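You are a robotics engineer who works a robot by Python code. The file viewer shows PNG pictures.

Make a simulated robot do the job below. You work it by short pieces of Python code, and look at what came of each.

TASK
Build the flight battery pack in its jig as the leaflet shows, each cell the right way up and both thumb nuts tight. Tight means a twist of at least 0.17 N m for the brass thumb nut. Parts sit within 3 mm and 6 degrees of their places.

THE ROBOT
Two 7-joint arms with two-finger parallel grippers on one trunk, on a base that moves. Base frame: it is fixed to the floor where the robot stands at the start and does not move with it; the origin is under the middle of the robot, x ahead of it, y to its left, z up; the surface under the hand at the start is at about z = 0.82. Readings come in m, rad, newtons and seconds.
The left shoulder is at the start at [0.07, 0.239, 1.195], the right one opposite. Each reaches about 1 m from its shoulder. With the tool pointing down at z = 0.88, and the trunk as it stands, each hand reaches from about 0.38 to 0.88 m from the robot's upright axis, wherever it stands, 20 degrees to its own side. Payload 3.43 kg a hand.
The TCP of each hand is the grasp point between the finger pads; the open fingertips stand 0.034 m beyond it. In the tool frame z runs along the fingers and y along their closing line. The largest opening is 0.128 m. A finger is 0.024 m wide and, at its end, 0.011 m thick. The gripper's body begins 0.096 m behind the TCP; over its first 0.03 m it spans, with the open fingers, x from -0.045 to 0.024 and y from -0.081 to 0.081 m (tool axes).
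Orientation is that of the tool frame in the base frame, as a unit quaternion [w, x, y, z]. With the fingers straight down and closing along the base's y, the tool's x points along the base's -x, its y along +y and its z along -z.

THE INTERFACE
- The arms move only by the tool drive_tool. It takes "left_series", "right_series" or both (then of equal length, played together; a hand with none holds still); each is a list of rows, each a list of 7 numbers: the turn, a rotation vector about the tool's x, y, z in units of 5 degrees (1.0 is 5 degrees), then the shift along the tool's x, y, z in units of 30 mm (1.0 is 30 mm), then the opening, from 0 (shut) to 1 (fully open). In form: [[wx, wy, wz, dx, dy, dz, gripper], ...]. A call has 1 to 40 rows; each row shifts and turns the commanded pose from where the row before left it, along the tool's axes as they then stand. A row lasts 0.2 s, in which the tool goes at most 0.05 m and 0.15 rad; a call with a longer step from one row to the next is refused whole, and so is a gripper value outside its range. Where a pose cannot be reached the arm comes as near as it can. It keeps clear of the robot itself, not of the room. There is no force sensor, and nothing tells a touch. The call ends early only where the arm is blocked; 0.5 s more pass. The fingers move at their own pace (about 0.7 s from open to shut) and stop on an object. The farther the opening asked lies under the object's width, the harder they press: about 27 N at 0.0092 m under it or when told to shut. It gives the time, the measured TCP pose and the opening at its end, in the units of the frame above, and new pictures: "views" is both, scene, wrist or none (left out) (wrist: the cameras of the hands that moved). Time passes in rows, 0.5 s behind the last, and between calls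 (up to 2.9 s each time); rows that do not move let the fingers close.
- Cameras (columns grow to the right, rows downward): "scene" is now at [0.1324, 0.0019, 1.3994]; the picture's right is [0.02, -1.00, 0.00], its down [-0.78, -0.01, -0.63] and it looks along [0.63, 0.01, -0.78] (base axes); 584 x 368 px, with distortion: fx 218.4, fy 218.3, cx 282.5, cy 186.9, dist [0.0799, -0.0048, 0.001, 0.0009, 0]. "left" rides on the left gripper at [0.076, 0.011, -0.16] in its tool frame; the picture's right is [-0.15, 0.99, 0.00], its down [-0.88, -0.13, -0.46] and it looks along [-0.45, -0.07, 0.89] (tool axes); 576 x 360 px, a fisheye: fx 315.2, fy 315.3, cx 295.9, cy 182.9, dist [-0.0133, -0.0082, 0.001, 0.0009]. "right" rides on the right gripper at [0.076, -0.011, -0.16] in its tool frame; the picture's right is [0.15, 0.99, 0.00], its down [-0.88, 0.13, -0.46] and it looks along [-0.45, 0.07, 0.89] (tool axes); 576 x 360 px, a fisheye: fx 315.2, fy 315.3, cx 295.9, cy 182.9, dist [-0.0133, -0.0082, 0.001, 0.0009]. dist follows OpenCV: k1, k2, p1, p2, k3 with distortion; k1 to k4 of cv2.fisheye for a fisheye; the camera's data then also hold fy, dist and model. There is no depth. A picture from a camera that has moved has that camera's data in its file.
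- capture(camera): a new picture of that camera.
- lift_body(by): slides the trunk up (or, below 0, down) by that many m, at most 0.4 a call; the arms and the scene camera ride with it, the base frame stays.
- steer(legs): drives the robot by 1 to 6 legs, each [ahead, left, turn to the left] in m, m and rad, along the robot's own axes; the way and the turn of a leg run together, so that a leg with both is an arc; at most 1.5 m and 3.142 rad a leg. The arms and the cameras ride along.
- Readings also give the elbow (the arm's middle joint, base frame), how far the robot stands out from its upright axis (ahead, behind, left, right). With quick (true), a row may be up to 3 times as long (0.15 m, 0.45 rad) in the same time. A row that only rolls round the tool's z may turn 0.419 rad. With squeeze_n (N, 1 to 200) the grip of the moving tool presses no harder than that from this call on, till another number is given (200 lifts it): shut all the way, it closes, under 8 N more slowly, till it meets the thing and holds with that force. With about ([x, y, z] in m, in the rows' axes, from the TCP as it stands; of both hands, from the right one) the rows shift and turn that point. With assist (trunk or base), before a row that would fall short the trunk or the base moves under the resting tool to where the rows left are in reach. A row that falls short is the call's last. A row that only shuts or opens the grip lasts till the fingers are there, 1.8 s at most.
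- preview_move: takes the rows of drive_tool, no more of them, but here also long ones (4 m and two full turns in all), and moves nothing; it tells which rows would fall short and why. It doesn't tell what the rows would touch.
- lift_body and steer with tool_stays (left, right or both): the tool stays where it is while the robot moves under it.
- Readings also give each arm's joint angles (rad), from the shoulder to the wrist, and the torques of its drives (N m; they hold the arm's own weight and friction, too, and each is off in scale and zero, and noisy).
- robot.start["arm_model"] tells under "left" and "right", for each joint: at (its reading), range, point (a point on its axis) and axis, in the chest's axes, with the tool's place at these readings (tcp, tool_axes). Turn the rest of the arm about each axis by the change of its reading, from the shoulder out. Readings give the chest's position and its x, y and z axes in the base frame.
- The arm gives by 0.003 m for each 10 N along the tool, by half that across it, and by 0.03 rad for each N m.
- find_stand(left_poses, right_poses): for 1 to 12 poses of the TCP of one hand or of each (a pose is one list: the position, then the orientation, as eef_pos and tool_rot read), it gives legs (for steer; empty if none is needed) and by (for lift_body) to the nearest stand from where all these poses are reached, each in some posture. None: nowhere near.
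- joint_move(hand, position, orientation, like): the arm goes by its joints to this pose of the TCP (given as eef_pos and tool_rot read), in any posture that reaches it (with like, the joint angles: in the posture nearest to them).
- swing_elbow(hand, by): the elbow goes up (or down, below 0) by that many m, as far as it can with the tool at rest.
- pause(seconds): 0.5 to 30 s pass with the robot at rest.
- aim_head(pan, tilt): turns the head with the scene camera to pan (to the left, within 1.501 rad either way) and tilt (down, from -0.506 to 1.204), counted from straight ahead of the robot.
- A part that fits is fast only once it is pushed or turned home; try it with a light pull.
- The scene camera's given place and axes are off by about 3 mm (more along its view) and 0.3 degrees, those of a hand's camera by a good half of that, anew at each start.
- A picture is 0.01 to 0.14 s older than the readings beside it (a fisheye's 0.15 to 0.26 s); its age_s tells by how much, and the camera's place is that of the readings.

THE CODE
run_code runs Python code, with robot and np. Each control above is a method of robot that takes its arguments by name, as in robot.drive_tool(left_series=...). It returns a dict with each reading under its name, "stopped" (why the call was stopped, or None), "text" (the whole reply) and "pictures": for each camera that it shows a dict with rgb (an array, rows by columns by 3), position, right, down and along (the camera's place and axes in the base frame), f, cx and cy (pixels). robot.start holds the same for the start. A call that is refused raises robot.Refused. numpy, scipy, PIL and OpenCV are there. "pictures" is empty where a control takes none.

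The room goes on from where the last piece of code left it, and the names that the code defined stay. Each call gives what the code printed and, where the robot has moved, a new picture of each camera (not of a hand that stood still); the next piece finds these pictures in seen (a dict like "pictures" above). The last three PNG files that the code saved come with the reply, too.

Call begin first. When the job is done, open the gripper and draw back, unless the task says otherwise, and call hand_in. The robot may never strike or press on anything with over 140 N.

Request:
begin()

```text
The code runs in /workdir/runs/start0.
clock: 0.0
left_eef_pos: [0.5504, 0.2783, 1.165]
left_tool_rot: [-0.001, -0.001, 1.0, 0.0]
left_gripper_width: 0.1281
left_joint angles: [1.719, 0.819, -1.187, 1.841, -1.325, 2.011, -2.042]
left_joint torques: [20.63, -2.01, 8.8, 0.0, -0.11, -0.12, 0.05]
left_elbow: [0.3791, 0.5351, 1.2528]
right_eef_pos: [0.655, -0.2166, 1.0774]
right_tool_rot: [-0.001, 0.0, 1.0, 0.0]
right_gripper_width: 0.1281
right_joint angles: [1.534, 0.593, -1.175, 1.562, -1.609, 1.944, -2.189]
right_joint torques: [27.24, 3.27, 7.59, 0.08, -0.08, 0.12, 0.32]
right_elbow: [0.4416, -0.4509, 1.1941]
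trunk travel left (down, up): [-0.675, 0.265]
robot x, y, heading: [-0.0009, -0.003, -0.004]
stands out: [0.712, 0.299, 0.614, 0.539]
chest position: [0.0045, 0.0001, 1.1946]
chest axes: [[1.0, 0.0, -0.0045], [0.0, 1.0, -0.0003], [0.0045, 0.0003, 1.0]]
head pan, tilt: [0.019, 0.887]
at 0 s; pictures: scene, right, left
```

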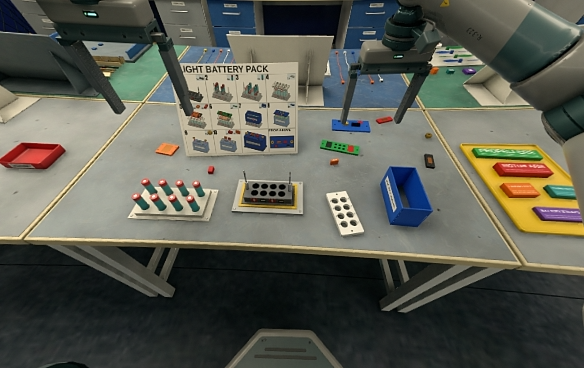

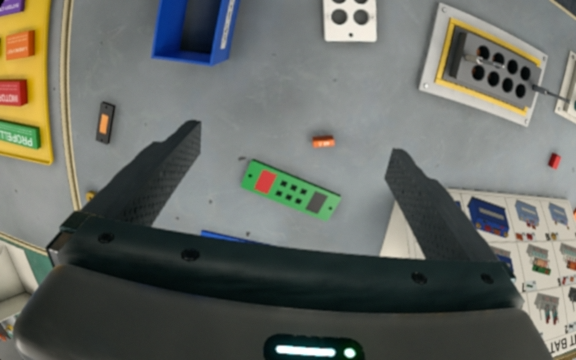

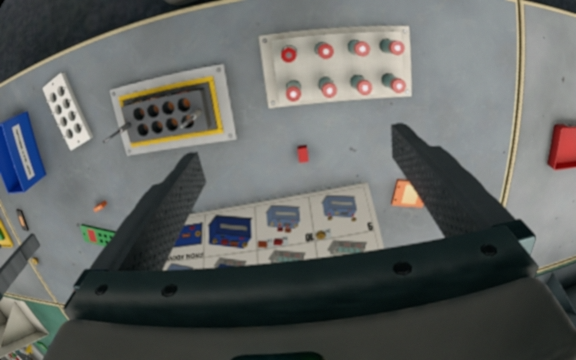

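```python
from PIL import Image
import cv2, json
s=robot.start
print(s.keys())
for k,v in s['pictures'].items():
    print(k,{a:(b if a!='rgb' else b.shape) for a,b in v.items()})
print(json.dumps(s['arm_model'],default=lambda o:o.tolist()))
im=s['pictures']['scene']['rgb']
Image.fromarray(im).crop((170,50,310,165)).resize((1400,1150),Image.LANCZOS).save('a.png')
Image.fromarray(im).crop((110,100,470,250)).resize((1800,750),Image.LANCZOS).save('b.png')
```

```text
dict_keys(['stopped', 'text', 'clock', 'left_eef_pos', 'left_tool_rot', 'left_gripper_width', 'left_joint angles', 'left_joint torques', 'left_elbow', 'right_eef_pos', 'right_tool_rot', 'right_gripper_width', 'right_joint angles', 'right_joint torques', 'right_elbow', 'trunk travel left (down, up)', 'robot x, y, heading', 'stands out', 'chest position', 'chest axes', 'head pan, tilt', 'pictures', 'arm_model'])
scene {'position': array([0.1324, 0.0019, 1.3994]), 'right': array([ 1.830e-02, -9.998e-01,  2.000e-04]), 'down': array([-0.7778, -0.0144, -0.6284]), 'along': array([ 0.6283,  0.0113, -0.7779]), 'f': 218.4, 'cx': 282.5, 'cy': 186.9, 'fy': 218.3, 'dist': array([ 0.0799, -0.0048,  0.001 ,  0.0009,  0.    ]), 'model': 'radial', 'age_s': 0.015, 'rgb': (368, 584, 3)}
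right {'position': array([ 0.5786, -0.2285,  1.2371]), 'right': array([-1.454e-01,  9.893e-01,  2.000e-04]), 'down': array([0.8816, 0.1294, 0.4538]), 'along': array([ 0.449 ,  0.0662, -0.8911]), 'f': 315.2, 'cx': 295.9, 'cy': 182.9, 'fy': 315.3, 'dist': array([-0.0133, -0.0082,  0.001 ,  0.0009]), 'model': 'fisheye', 'age_s': 0.255, 'rgb': (360, 576, 3)}
left {'position': array([0.4749, 0.2887, 1.3263]), 'right': array([ 1.443e-01,  9.896e-01, -1.000e-04]), 'down': array([ 0.8808, -0.1284,  0.4557]), 'along': array([ 0.4509, -0.0658, -0.8901]), 'f': 315.2, 'cx': 295.9, 'cy': 182.9, 'fy': 315.3, 'dist': array([-0.0133, -0.0082,  0.001 ,  0.0009]), 'model': 'fisheye', 'age_s': 0.223, 'rgb': (360, 576, 3)}
{"left": {"at": [1.71985, 0.81856, -1.18647, 1.84115, -1.32401, 2.01062, -2.04291], "range": [[-1.15192, 2.96706], [-0.40143, 2.56563], [-2.56563, 2.56563], [0.03491, 2.51327], [-2.86234, 2.86234], [-2.00713, 2.00713], [-3.00197, 3.00197]], "point": [[0.0647, 0.1629, 0.0007], [0.0647, 0.2391, 0.0007], [0.1515, 0.3329, 0.0142], [0.3739, 0.5311, 0.0611], [0.4445, 0.4618, 0.1147], [0.5381, 0.2774, 0.2128], [0.5386, 0.2774, 0.1578]], "axis": [[0.0, -1.0, -0.0003], [-0.153, -0.0003, 0.9882], [-0.6753, -0.7301, -0.1048], [0.4123, -0.2559, -0.8744], [-0.409, 0.8056, -0.4286], [0.8901, 0.4556, 0.0071], [-0.0078, -0.0003, 1.0]], "slides": [false, false, false, false, false, false, false], "tcp": [0.54, 0.2775, -0.0232], "tool_axes": [[-1.0, -0.001, -0.0078], [-0.001, 1.0, 0.0003], [0.0078, 0.0003, -1.0]]}, "right": {"at": [1.53449, 0.59411, -1.17391, 1.56172, -1.60989, 1.94499, -2.18777], "range": [[-1.15192, 2.96706], [-0.40143, 2.56563], [-2.56563, 2.56563], [0.03491, 2.51327], [-2.86234, 2.86234], [-2.00713, 2.00713], [-3.00197, 3.00197]], "point": [[0.0647, -0.1637, 0.0006], [0.0647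, -0.2398, 0.0006], [0.1711, -0.3118, -0.0028], [0.4367, -0.4547, 0.0013], [0.5213, -0.3914, 0.0402], [0.6439, -0.2177, 0.1248], [0.6444, -0.2176, 0.0698]], "axis": [[0.0, -1.0, -0.0003], [-0.0318, 0.0003, -0.9995], [0.8283, -0.5597, -0.0265], [-0.1869, -0.3207, 0.9286], [0.5357, 0.759, 0.37], [-0.8155, 0.5787, -0.0064], [0.008, 0.0002, -1.0]], "slides": [false, false, false, false, false, false, false], "tcp": [0.6458, -0.2176, -0.1111], "tool_axes": [[-1.0, 0.0001, -0.008], [0.0001, 1.0, 0.0002], [0.008, 0.0002, -1.0]]}}
at 0 s; pictures: a.png, b.png
```

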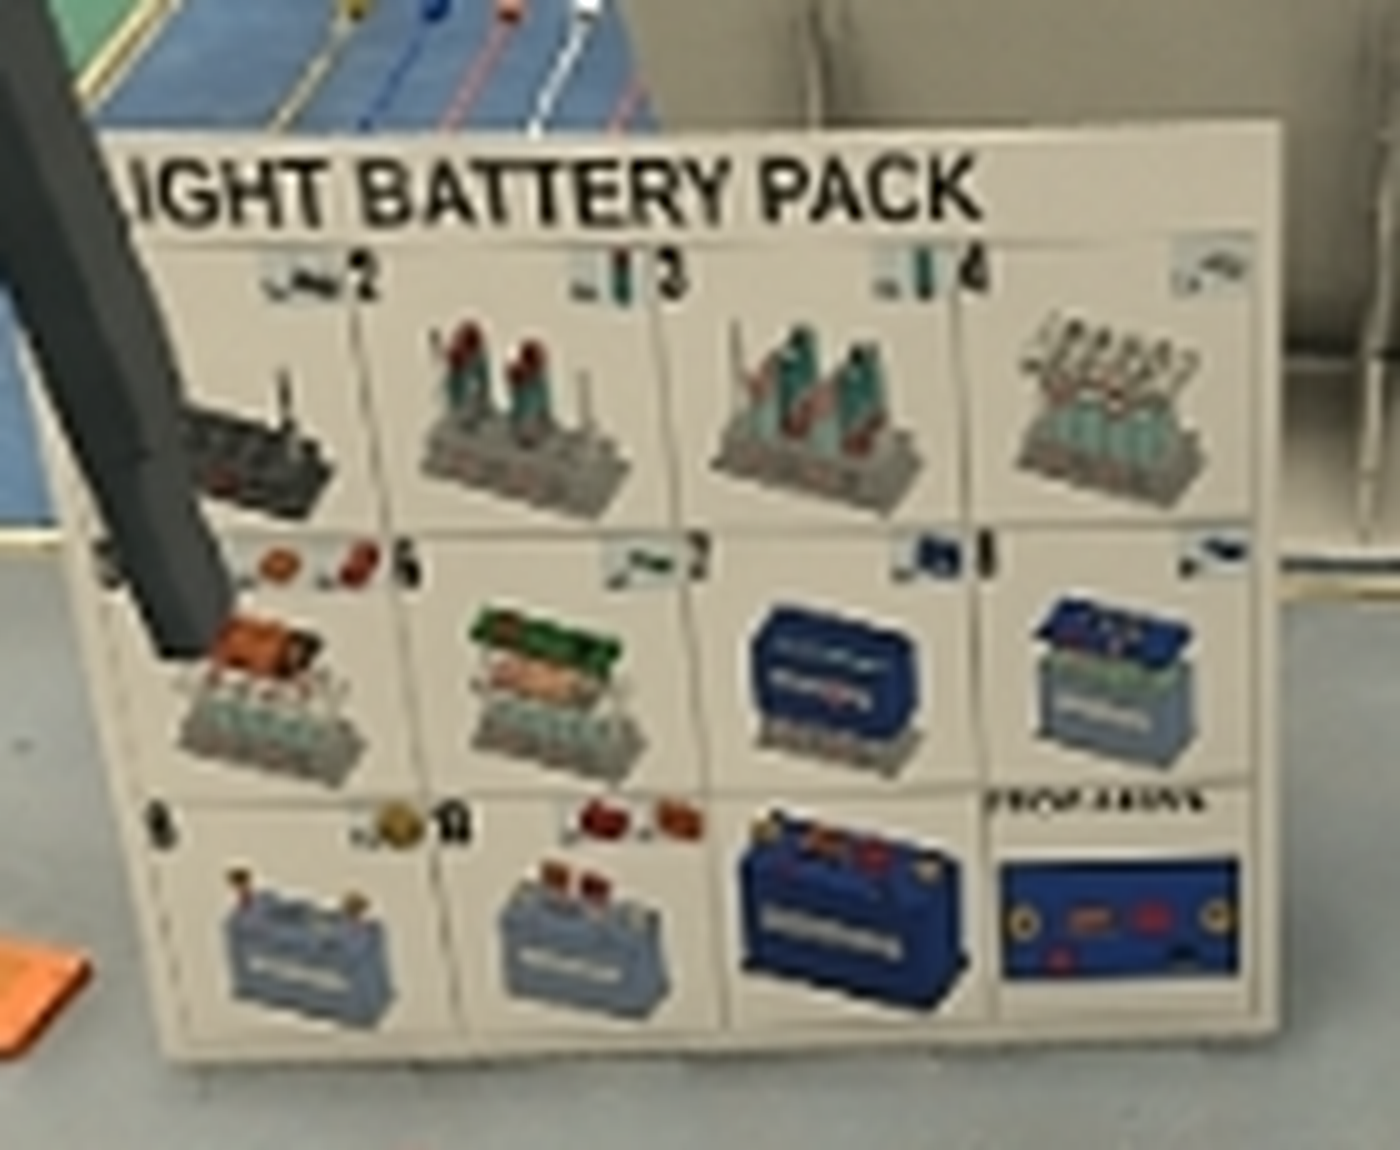

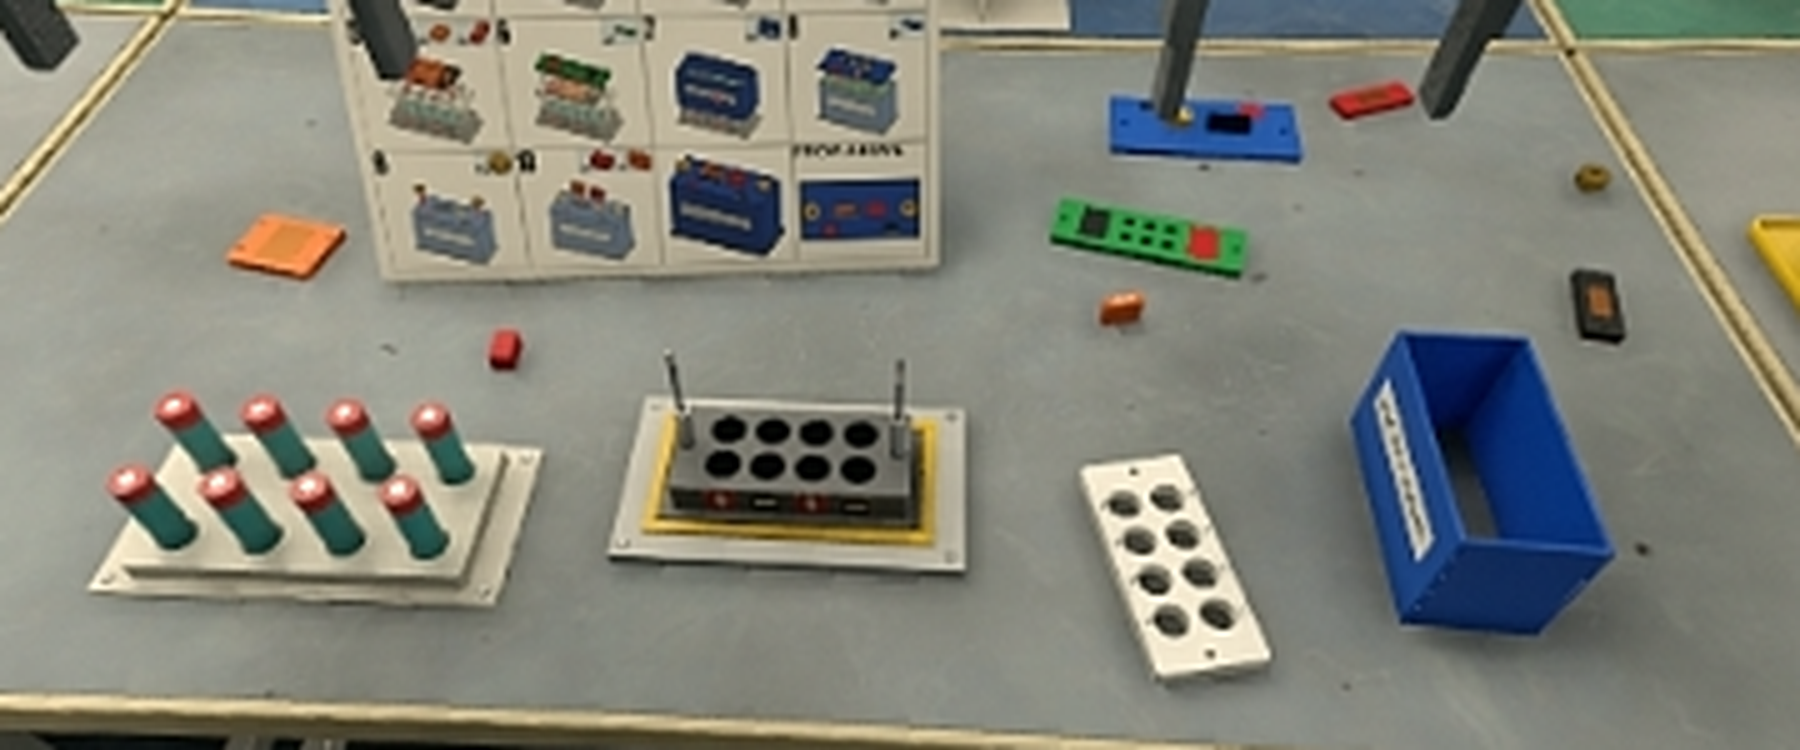

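```python
from scipy.spatial.transform import Rotation as Rot
import time
def q2R(q): return Rot.from_quat([q[1],q[2],q[3],q[0]]).as_matrix()
def R2q(R):
    x=Rot.from_matrix(R).as_quat(); return [x[3],x[0],x[1],x[2]]
def K_(c): return np.array([[c['f'],0,c['cx']],[0,c.get('fy',c['f']),c['cy']],[0,0,1.]])
def camR(c): return np.stack([c['right'],c['down'],c['along']],1)
def ray(c,uv):
    p=np.array(uv,float).reshape(-1,1,2)
    if c['model']=='fisheye': n=cv2.fisheye.undistortPoints(p,K_(c),np.array(c['dist'],float))
    else: n=cv2.undistortPointsIter(p,K_(c),np.array(c['dist'],float),None,None,(3,50,1e-9))
    n=n.reshape(-1,2); d=np.c_[n,np.ones(len(n))]@camR(c).T
    d/=np.linalg.norm(d,axis=1)[:,None]
    return d[0] if np.ndim(uv)==1 else d
def bp(c,uv,z):
    d=ray(c,uv); o=np.array(c['position'])
    t=(z-o[2])/d[...,2]
    return o+d*np.asarray(t)[...,None]
def proj(c,P):
    P=np.array(P,float); X=(P.reshape(-1,3)-c['position'])@camR(c)
    if c['model']=='fisheye':
        r=np.hypot(X[:,0],X[:,1])+1e-12; th=np.arctan2(r,X[:,2]); k=c['dist']
        td=th*(1+k[0]*th**2+k[1]*th**4+k[2]*th**6+k[3]*th**8)
        u=np.c_[c['f']*td*X[:,0]/r+c['cx'],c['fy']*td*X[:,1]/r+c['cy']]
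    else:
        u=cv2.projectPoints(X.reshape(-1,1,3),np.zeros(3),np.zeros(3),K_(c),np.array(c['dist'],float))[0].reshape(-1,2)
    return u[0] if P.ndim==1 else u
def tri(obs):
    A=np.zeros((3,3));b=np.zeros(3)
    for c,uv in obs:
        d=ray(c,uv);M=np.eye(3)-np.outer(d,d);A+=M;b+=M@c['position']
    P=np.linalg.solve(A,b)
    return P,[np.round(proj(c,P)-uv,1) for c,uv in obs]
np.set_printoptions(precision=4,suppress=True,linewidth=150)
sc=s['pictures']['scene']
for n,uv in dict(leafBL=(186,156),leafBR=(298,153),jig=(268,196),rack=(173,207),spacer=(345,213),case=(405,210),pcb=(340,148),lid=(351,126),redbus=(384,120),nut=(428,135),blk=(429,161),orange=(167,149),redfuse=(211,170),orfuse=(334,162),edge=(280,243)).items():
    print(n,bp(sc,uv,0.82))
lc=s['pictures']['left'];rc=s['pictures']['right']
print(tri([(sc,(211,170)),(lc,(302,153)),(rc,(554,160))]))
print(tri([(sc,(334,162)),(lc,(100,206)),(rc,(323,142))]))
print(tri([(sc,(298,153)),(rc,(391,189))]))
print(ray(sc,(298,62)),ray(sc,(175,64)))
```

```text
leafBL [0.7442 0.3784 0.82  ]
leafBR [ 0.7711 -0.0468  0.82  ]
jig [0.5609 0.0574 0.82  ]
rack [0.5137 0.3505 0.82  ]
spacer [ 0.5004 -0.1844  0.82  ]
case [ 0.5164 -0.3673  0.82  ]
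pcb [ 0.8021 -0.2129  0.82  ]
lid [ 0.945  -0.2797  0.82  ]
redbus [ 0.9873 -0.4288  0.82  ]
nut [ 0.8814 -0.572   0.82  ]
blk [ 0.7317 -0.5195  0.82  ]
orange [0.781  0.4607 0.82  ]
redfuse [0.6741 0.2697 0.82  ]
orfuse [ 0.7236 -0.1797  0.82  ]
edge [0.3975 0.0137 0.82  ]
(array([0.67  , 0.2692, 0.8266]), [array([-0.6, -0.4]), array([-0.9, -1.5]), array([-0.8,  0.7])])
(array([ 0.7171, -0.1736,  0.8297]), [array([-1. , -0.7]), array([-0.5, -1.5]), array([-2.2,  0.3])])
(array([ 0.7814, -0.0471,  0.8114]), [array([-0.1, -0.1]), array([-0.3, -0.4])])
[ 0.9274 -0.0433 -0.3716] [ 0.845   0.4003 -0.3544]
at 0 s; pictures: none, as the robot has not moved
```

```python
S={'r':s}
G={'left':1.0,'right':1.0}
def upd(r):
    S['r']=r
    if r.get('stopped'): print('STOPPED:',r['stopped'])
    return r
def pose(h):
    r=S['r']; return np.array(r[h+'_eef_pos'],float),q2R(r[h+'_tool_rot'])
def width(h): return S['r'][h+'_gripper_width']
def rows_to(p0,R0,p1,R1,g,v=0.04,w=0.13,n=None):
    rv=Rot.from_matrix(R0.T@R1).as_rotvec(); d=np.array(p1)-p0
    if n is None: n=int(max(1,np.ceil(np.linalg.norm(d)/v),np.ceil(np.linalg.norm(rv)/w)))
    rows=[];R=R0.copy();dR=Rot.from_rotvec(rv/n).as_matrix()
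    for i in range(n):
        rows.append(list(rv/n/np.radians(5))+list(R.T@d/n/0.03)+[g]); R=R@dR
    return [[float(x) for x in r] for r in rows]
def drive(h,rows,**kw):
    kw.setdefault('views','none')
    r=None
    for i in range(0,len(rows),40):
        k=dict(kw)
        if k['views']=='none': k.pop('views')
        r=upd(robot.drive_tool(**{h+'_series':rows[i:i+40]},**k))
        if r['stopped']: break
    return r
def move(h,p=None,R=None,g=None,v=0.04,w=0.13,**kw):
    p0,R0=pose(h)
    if p is None:p=p0
    if R is None:R=R0
    if g is not None: G[h]=g
    r=drive(h,rows_to(p0,R0,np.array(p,float),R,G[h],v,w),**kw)
    p2,R2=pose(h)
    e=p2-p; er=np.degrees(Rot.from_matrix(R2@R.T).as_rotvec())
    print(h,'at',p2,'err mm',np.round(e*1000,1),'deg',np.round(er,2),'w',width(h))
    return r
RD=np.array([[-1,0,0],[0,1,0],[0,0,-1.]])
def Rz(a): return Rot.from_euler('z',a,degrees=True).as_matrix()
def Ry(a): return Rot.from_euler('y',a,degrees=True).as_matrix()
def Rx(a): return Rot.from_euler('x',a,degrees=True).as_matrix()
def Rt(yaw=0,pitch=0): return Rz(yaw)@Ry(-pitch)@RD   # pitch>0: fingers point forward
def cap(h):
    r=robot.capture(camera=h); return r['pictures'][h]
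def show(c,name,box=None,k=2,rot=False):
    im=Image.fromarray(c['rgb'] if isinstance(c,dict) else c)
    if box: im=im.crop(box)
    im=im.resize((int(im.width*k),int(im.height*k)),Image.BICUBIC)
    if rot: im=im.rotate(180)
    im.save(name)
print(Rt(0,55))
p0,R0=pose('left')
rows=rows_to(p0,R0,np.array([0.66,0.2,1.08]),Rt(0,55),1.0)
print(robot.preview_move(left_series=rows)['text'])
```

```text
[[-0.5736  0.      0.8192]
 [ 0.      1.      0.    ]
 [-0.8192  0.     -0.5736]]
every row is in reach
at 0 s; pictures: scene
```

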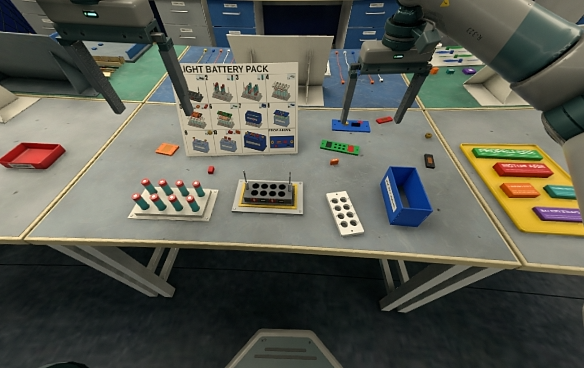

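```python
r=move('left',[0.66,0.2,1.08],Rt(0,55))
print(r['text'])
c=cap('left'); show(c,'a.png',k=2.5,rot=True)
```

```text
left at [0.6608 0.2011 1.0834] err mm [0.8 1.1 3.4] deg [-0.25 -0.03 -0.26] w 0.1281
clock: 2.9
left_eef_pos: [0.6608, 0.2011, 1.0834]
left_tool_rot: [0.462, 0.001, 0.887, -0.003]
left_gripper_width: 0.1281
left_joint angles: [1.531, 0.817, -1.454, 2.262, -2.491, 1.511, -1.712]
left_joint torques: [20.73, 0.64, 9.37, 0.92, -0.84, -0.25, -0.03]
left_elbow: [0.388, 0.5304, 1.1912]
right_eef_pos: [0.6552, -0.2165, 1.0774]
right_tool_rot: [-0.001, 0.0, 1.0, 0.0]
right_gripper_width: 0.1281
right_joint angles: [1.531, 0.593, -1.176, 1.562, -1.613, 1.941, -2.189]
right_joint torques: [27.74, 2.07, 7.53, -0.26, -0.14, 0.26, 0.12]
right_elbow: [0.4441, -0.4566, 1.1971]
left joints allow a turn about the tool's z of: [1.92, -5.411]
trunk travel left (down, up): [-0.675, 0.265]
robot x, y, heading: [-0.0009, -0.003, -0.004]
stands out: [0.712, 0.299, 0.603, 0.539]
chest position: [0.0053, 0.0003, 1.199]
chest axes: [[1.0, 0.0, -0.0044], [0.0, 1.0, -0.0002], [0.0044, 0.0002, 1.0]]
head pan, tilt: [0.019, 0.887]
at 3 s; pictures: scene, left, a.png
```

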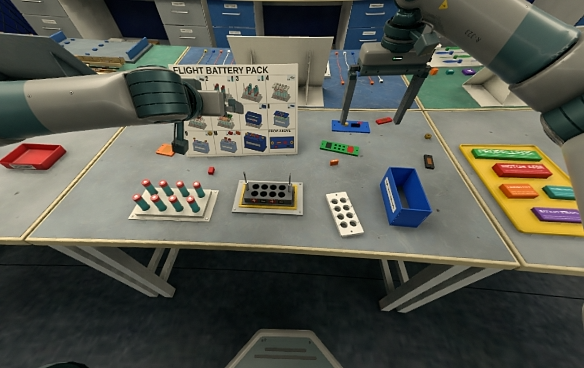

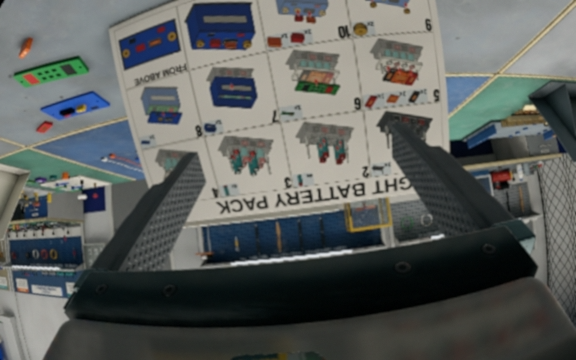

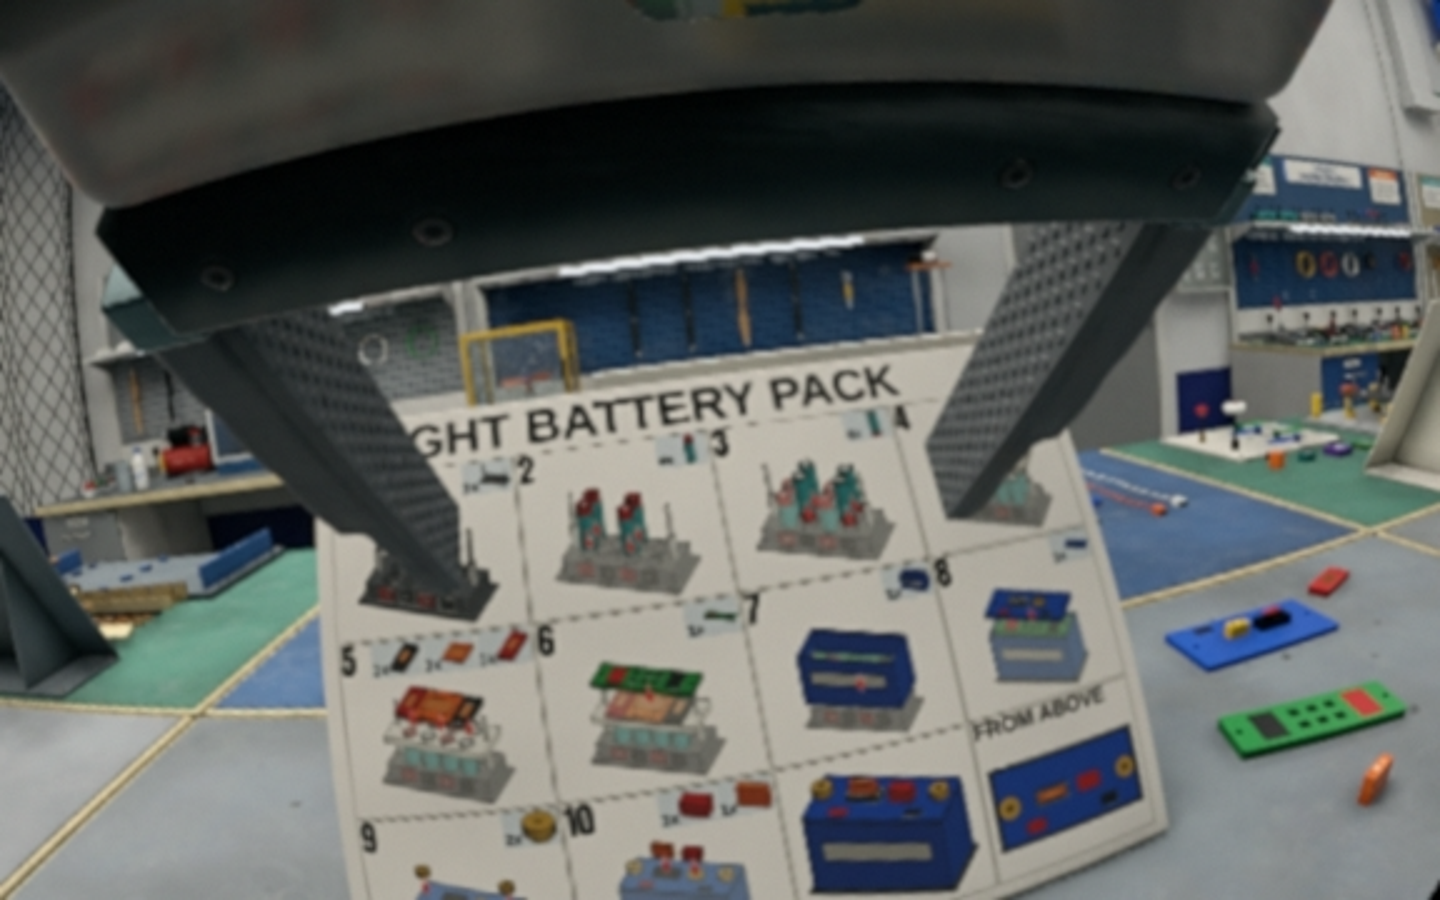

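```python
sc2=seen['scene']
def unrot(u,v,k=2.5): return (576-u/k-0.5,360-v/k-0.5)
print(tri([(sc2,(298,154)),(c,unrot(1168,828))]))
# K of PACK, digit 7, digit 2
show(sc2,'a.png',(165,55,305,165),10)
```

```text
(array([ 0.7767, -0.0478,  0.8152]), [array([ 0.1, -0.4]), array([-0.2, -1. ])])
at 3 s; pictures: a.png
```

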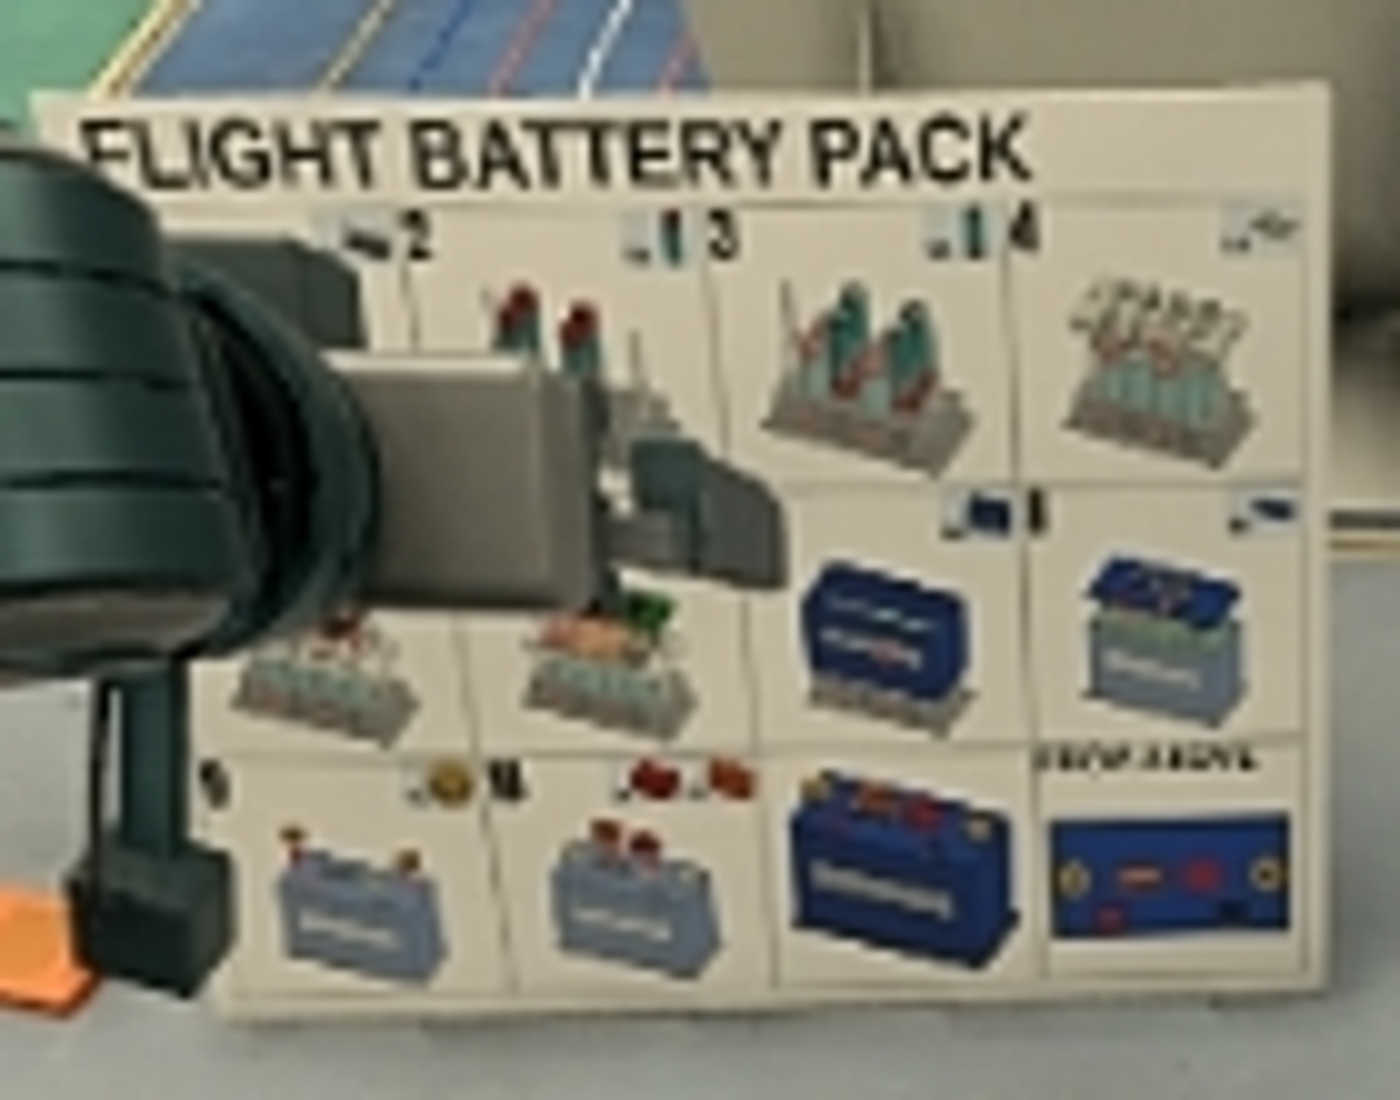

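```python
def sz(u,v): return (165+u/10-0.5,55+v/10-0.5)
pts=[]
for a,b in [((1015,150),(885,380)),((722,230),(722,443)),((415,235),(526,470)),((448,782),(537,825)),((1268,875),(1125,765)),((1073,880),(1010,808)),((655,780),(694,805)),((990,512),(915,580)),((232,152),(428,440))]:
    P,e=tri([(sc2,sz(*a)),(c,unrot(*b))]);print(P,e);pts.append(P)
pts=np.array(pts);m=pts.mean(0);n=np.linalg.svd(pts-m)[2][2];n*=-np.sign(n[0]);print(m,n,(pts-m)@n)
LP=(m,n)
```

```text
[0.9069 0.0727 1.0712] [array([-0.5, -0.7]), array([-1.3, -1.2])]
[0.8884 0.1708 1.0514] [array([-0.3, -0.3]), array([-0.8, -0.6])]
[0.8781 0.2717 1.0519] [array([-0.6, -0.3]), array([-1.3, -0.6])]
[0.8057 0.2886 0.8888] [array([-0.3, -0.5]), array([-0.7, -1.5])]
[ 0.7932 -0.0199  0.8608] [array([ 0. , -0.4]), array([-0.3, -1. ])]
[0.7897 0.0545 0.8599] [array([ 0. , -0.3]), array([-0.2, -0.9])]
[0.8092 0.2119 0.8887] [array([-0.1, -0.5]), array([-0.5, -1.2])]
[0.8523 0.0831 0.973 ] [array([-0.1, -0.3]), array([-0.4, -0.6])]
[0.8791 0.322  1.0744] [array([-0.1, -0. ]), array([-0.2, -0.1])]
[0.8447 0.1617 0.9689] [-0.8949 -0.0403  0.4445] [-0.0066 -0.0028  0.0026 -0.0058  0.0054  0.0052 -0.0059 -0.0018  0.0097]
at 3 s; pictures: none, as the robot has not moved
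```

```python
m,n=LP
eu=np.cross([0,0,1.],n);eu/=np.linalg.norm(eu)   # right on leaflet
ev=np.cross(eu,n); ev*=-np.sign(ev[2])            # down
print(eu,ev)
def rect(c,center,e1,e2,w,h,ppm=4000):
    a,b=np.meshgrid((np.arange(int(w*ppm))+.5)/ppm-w/2,(np.arange(int(h*ppm))+.5)/ppm-h/2)
    P=np.array(center)+a[...,None]*e1+b[...,None]*e2
    uv=proj(c,P.reshape(-1,3)).reshape(a.shape+(2,)).astype(np.float32)
    return cv2.remap(c['rgb'],uv[...,0],uv[...,1],cv2.INTER_CUBIC)
def capavg(h,n=4):
    cs=[cap(h) for i in range(n)]
    c=dict(cs[-1]); c['rgb']=np.mean([x['rgb'].astype(float) for x in cs],0).round().astype(np.uint8); return c
def sharp(im,s=4,a=1.0):
    im=im.astype(np.float32); return np.clip(im+a*(im-cv2.GaussianBlur(im,(0,0),s)),0,255).astype(np.uint8)
def leaf_pose(u,v,pitch,clear=0.03):
    T=m+u*eu+v*ev; R=Rt(2.5,pitch)
    d=R@np.array([-np.sin(np.radians(10)),-0.05,np.cos(np.radians(10))])
    for D in np.arange(0.18,0.4,0.002):
        cam=T-D*d; p=cam-R@np.array([0.076,0.011,-0.16])
        tips=[p+R@np.array([a,b,0.034]) for a in(-.012,.012) for b in (-.075,.075)]
        if min((t-m)@n for t in tips)>clear: break
    return p,R,T,D,cam
LV={}
for i,(u,v,pt) in enumerate([(-0.105,-0.055,60),(0.1,-0.055,60),(-0.105,0.03,55)]):
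    p,R,T,D,cam=leaf_pose(u,v,pt); print(p,D,cam)
    move('left',p,R,v=0.03); robot.pause(seconds=0.5)
    c=capavg('left'); LV[i]=c
    Image.fromarray(sharp(rect(c,T,eu,ev,0.26,0.14,6000),6)).save('abc'[i]+'.png')
```

```text
[ 0.045 -0.999  0.   ] [-0.444  -0.02   -0.8958]
[0.823  0.2665 1.0833] 0.23200000000000004 [0.6461 0.2698 1.0975]
left at [0.8214 0.2652 1.0817] err mm [-1.6 -1.3 -1.6] deg [-0.04  0.25 -0.14] w 0.1281
[0.8322 0.0617 1.0833] 0.23200000000000004 [0.6553 0.065  1.0975]
left at [0.8332 0.0608 1.0829] err mm [ 1.  -0.9 -0.4] deg [ 0.5  -0.25  0.3 ] w 0.1281
[0.7875 0.2651 1.0122] 0.23600000000000004 [0.6125 0.2685 1.0418]
left at [0.7862 0.2671 1.0113] err mm [-1.3  2.  -0.9] deg [-0.29 -0.19  0.06] w 0.1281
at 10 s; pictures: scene, left, a.png, b.png, c.png
```

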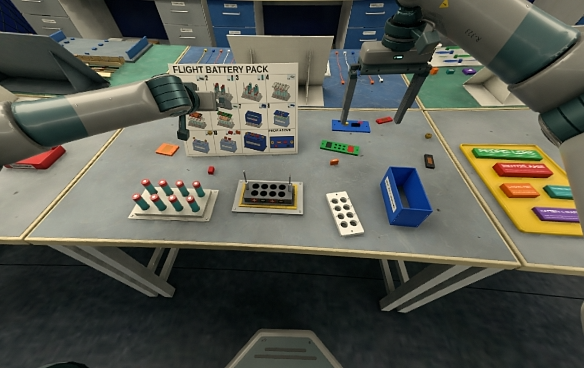

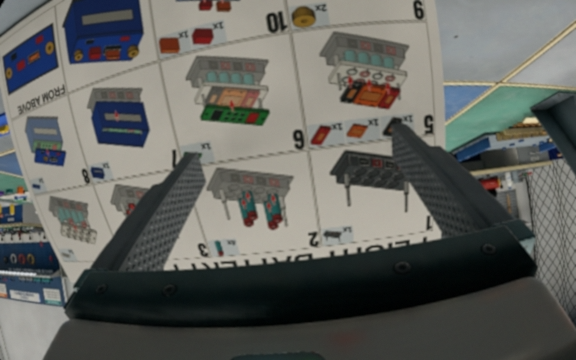

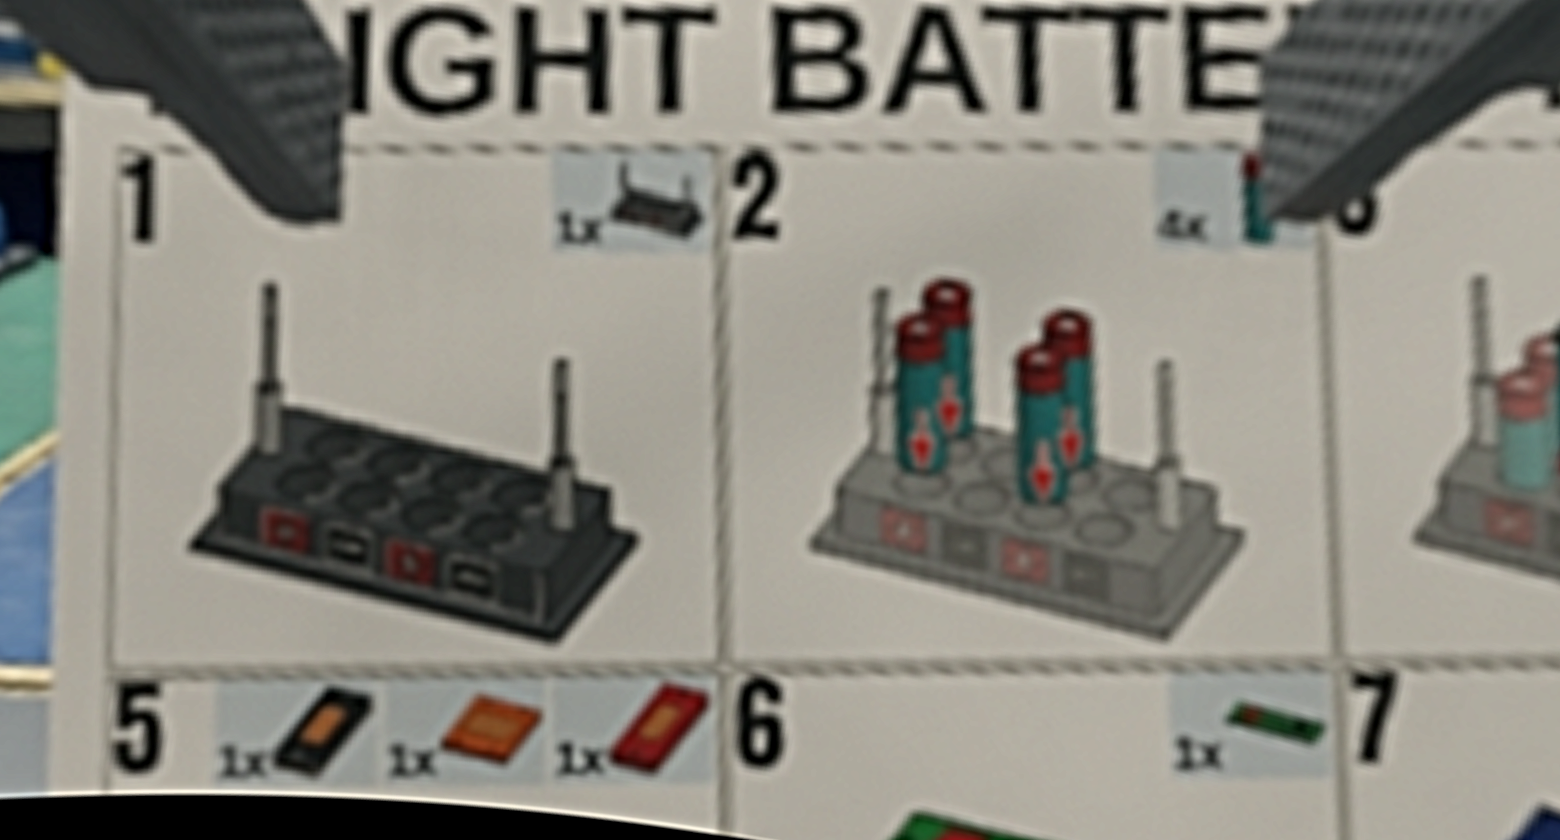

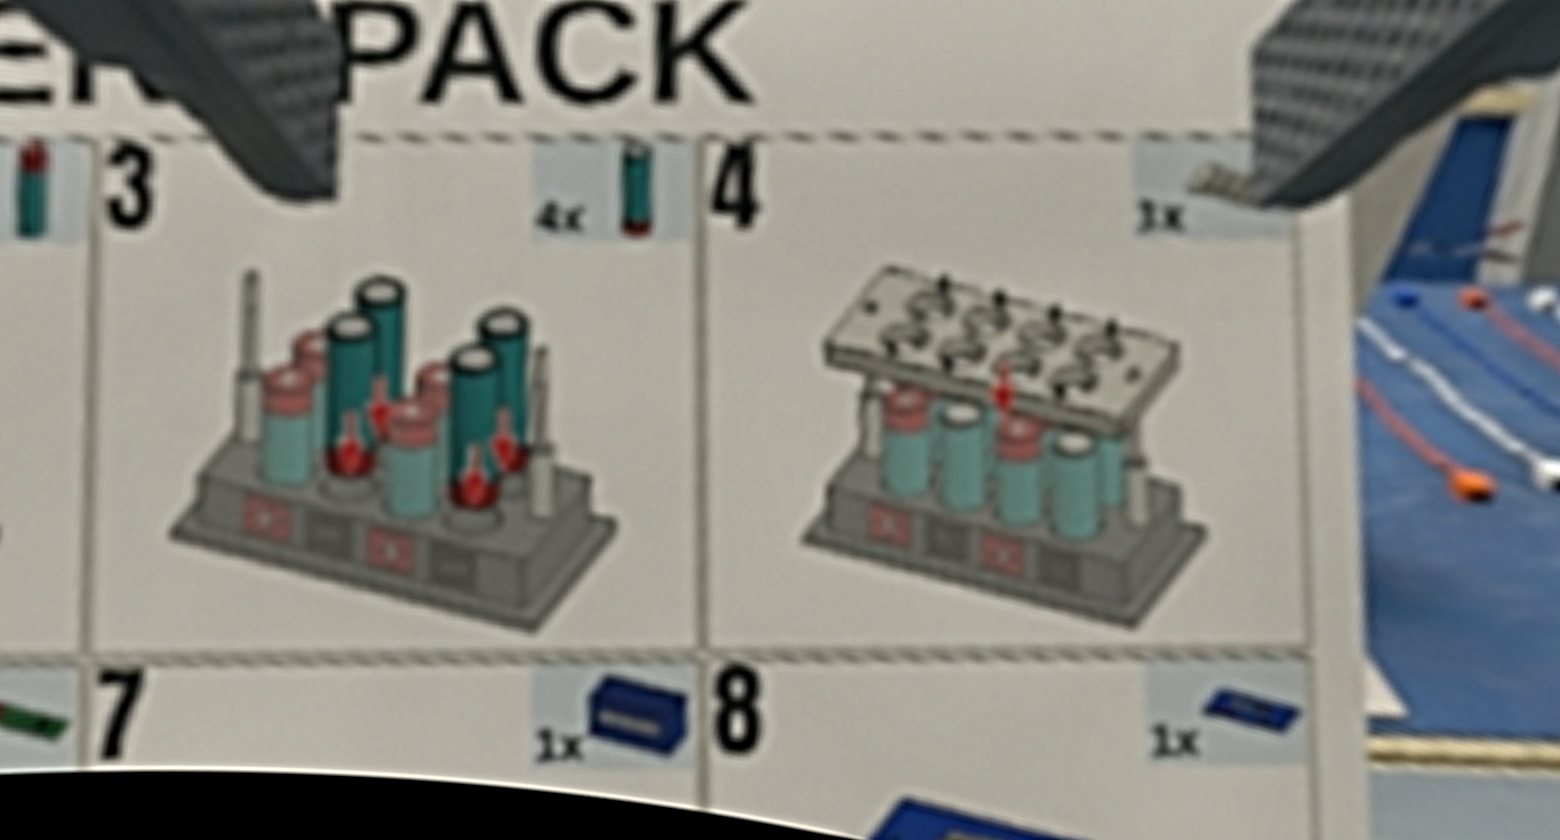

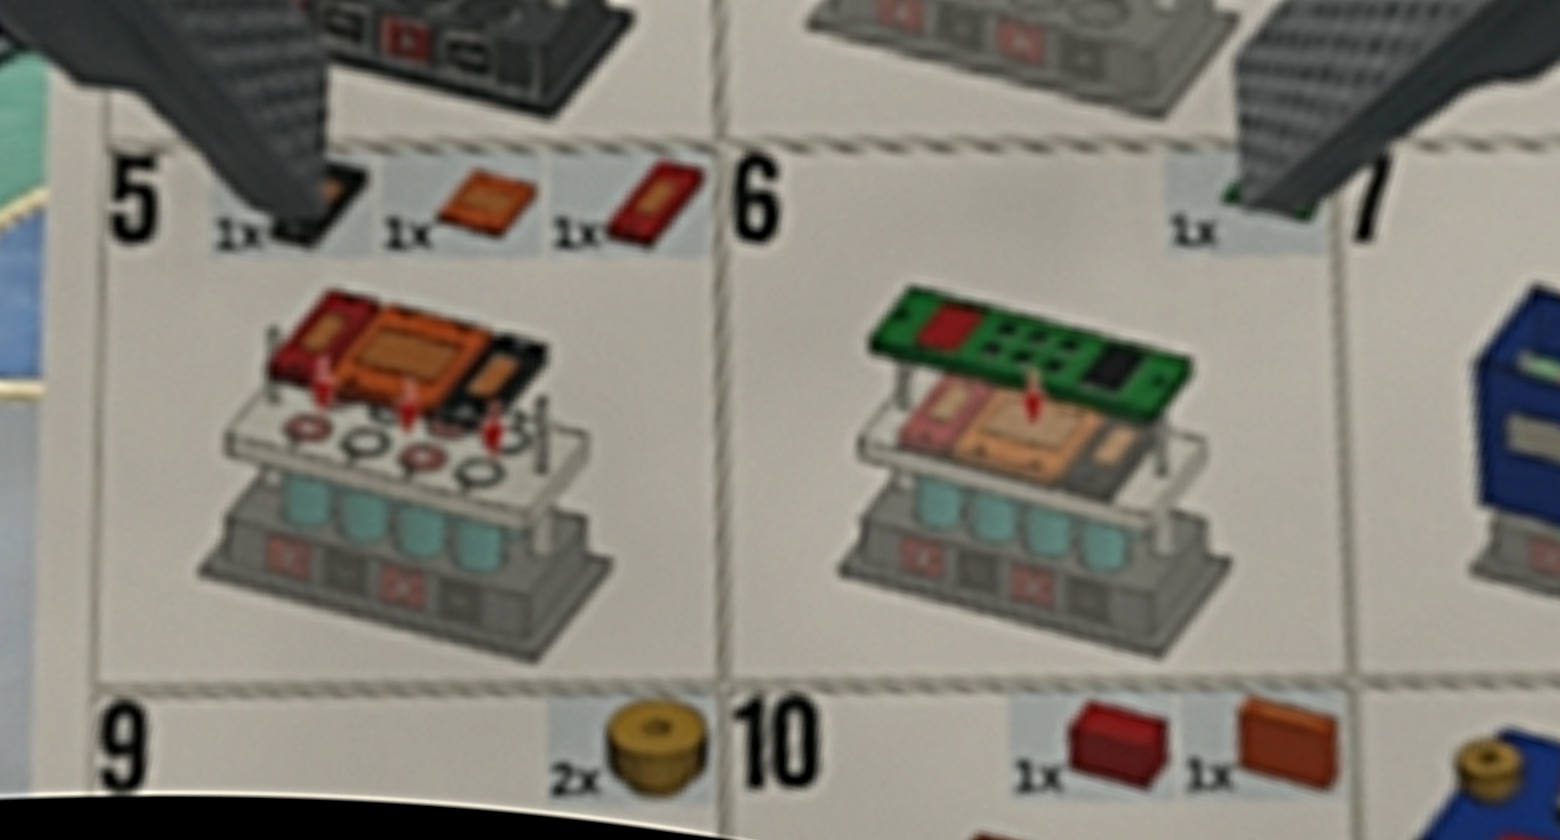

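```python
for i,(u,v,pt) in enumerate([(0.1,0.03,52),(0.1,0.115,42),(-0.1,0.115,42)]):
    p,R,T,D,cam=leaf_pose(u,v,pt); print(p,D,cam)
    move('left',p,R,v=0.03); robot.pause(seconds=0.5)
    c=capavg('left'); LV[i+3]=c
    Image.fromarray(sharp(rect(c,T,eu,ev,0.26,0.14,6000),6)).save('abc'[i]+'.png')
```

```text
[0.7986 0.0605 1.0151] 0.23800000000000004 [0.6254 0.064  1.0538]
left at [0.8003 0.0583 1.0146] err mm [ 1.7 -2.2 -0.5] deg [0.13 0.15 0.37] w 0.1281
[0.7663 0.0595 0.9505] 0.24800000000000005 [0.6024 0.0634 1.0186]
left at [0.7653 0.0592 0.9511] err mm [-1.  -0.3  0.6] deg [ 0.01  0.02 -0.29] w 0.1281
[0.7573 0.2593 0.9505] 0.24800000000000005 [0.5934 0.2632 1.0186]
left at [0.759  0.2583 0.9492] err mm [ 1.7 -1.  -1.3] deg [-0.15 -0.09  0.14] w 0.1281
at 17 s; pictures: scene, left, a.png, b.png, c.png
```

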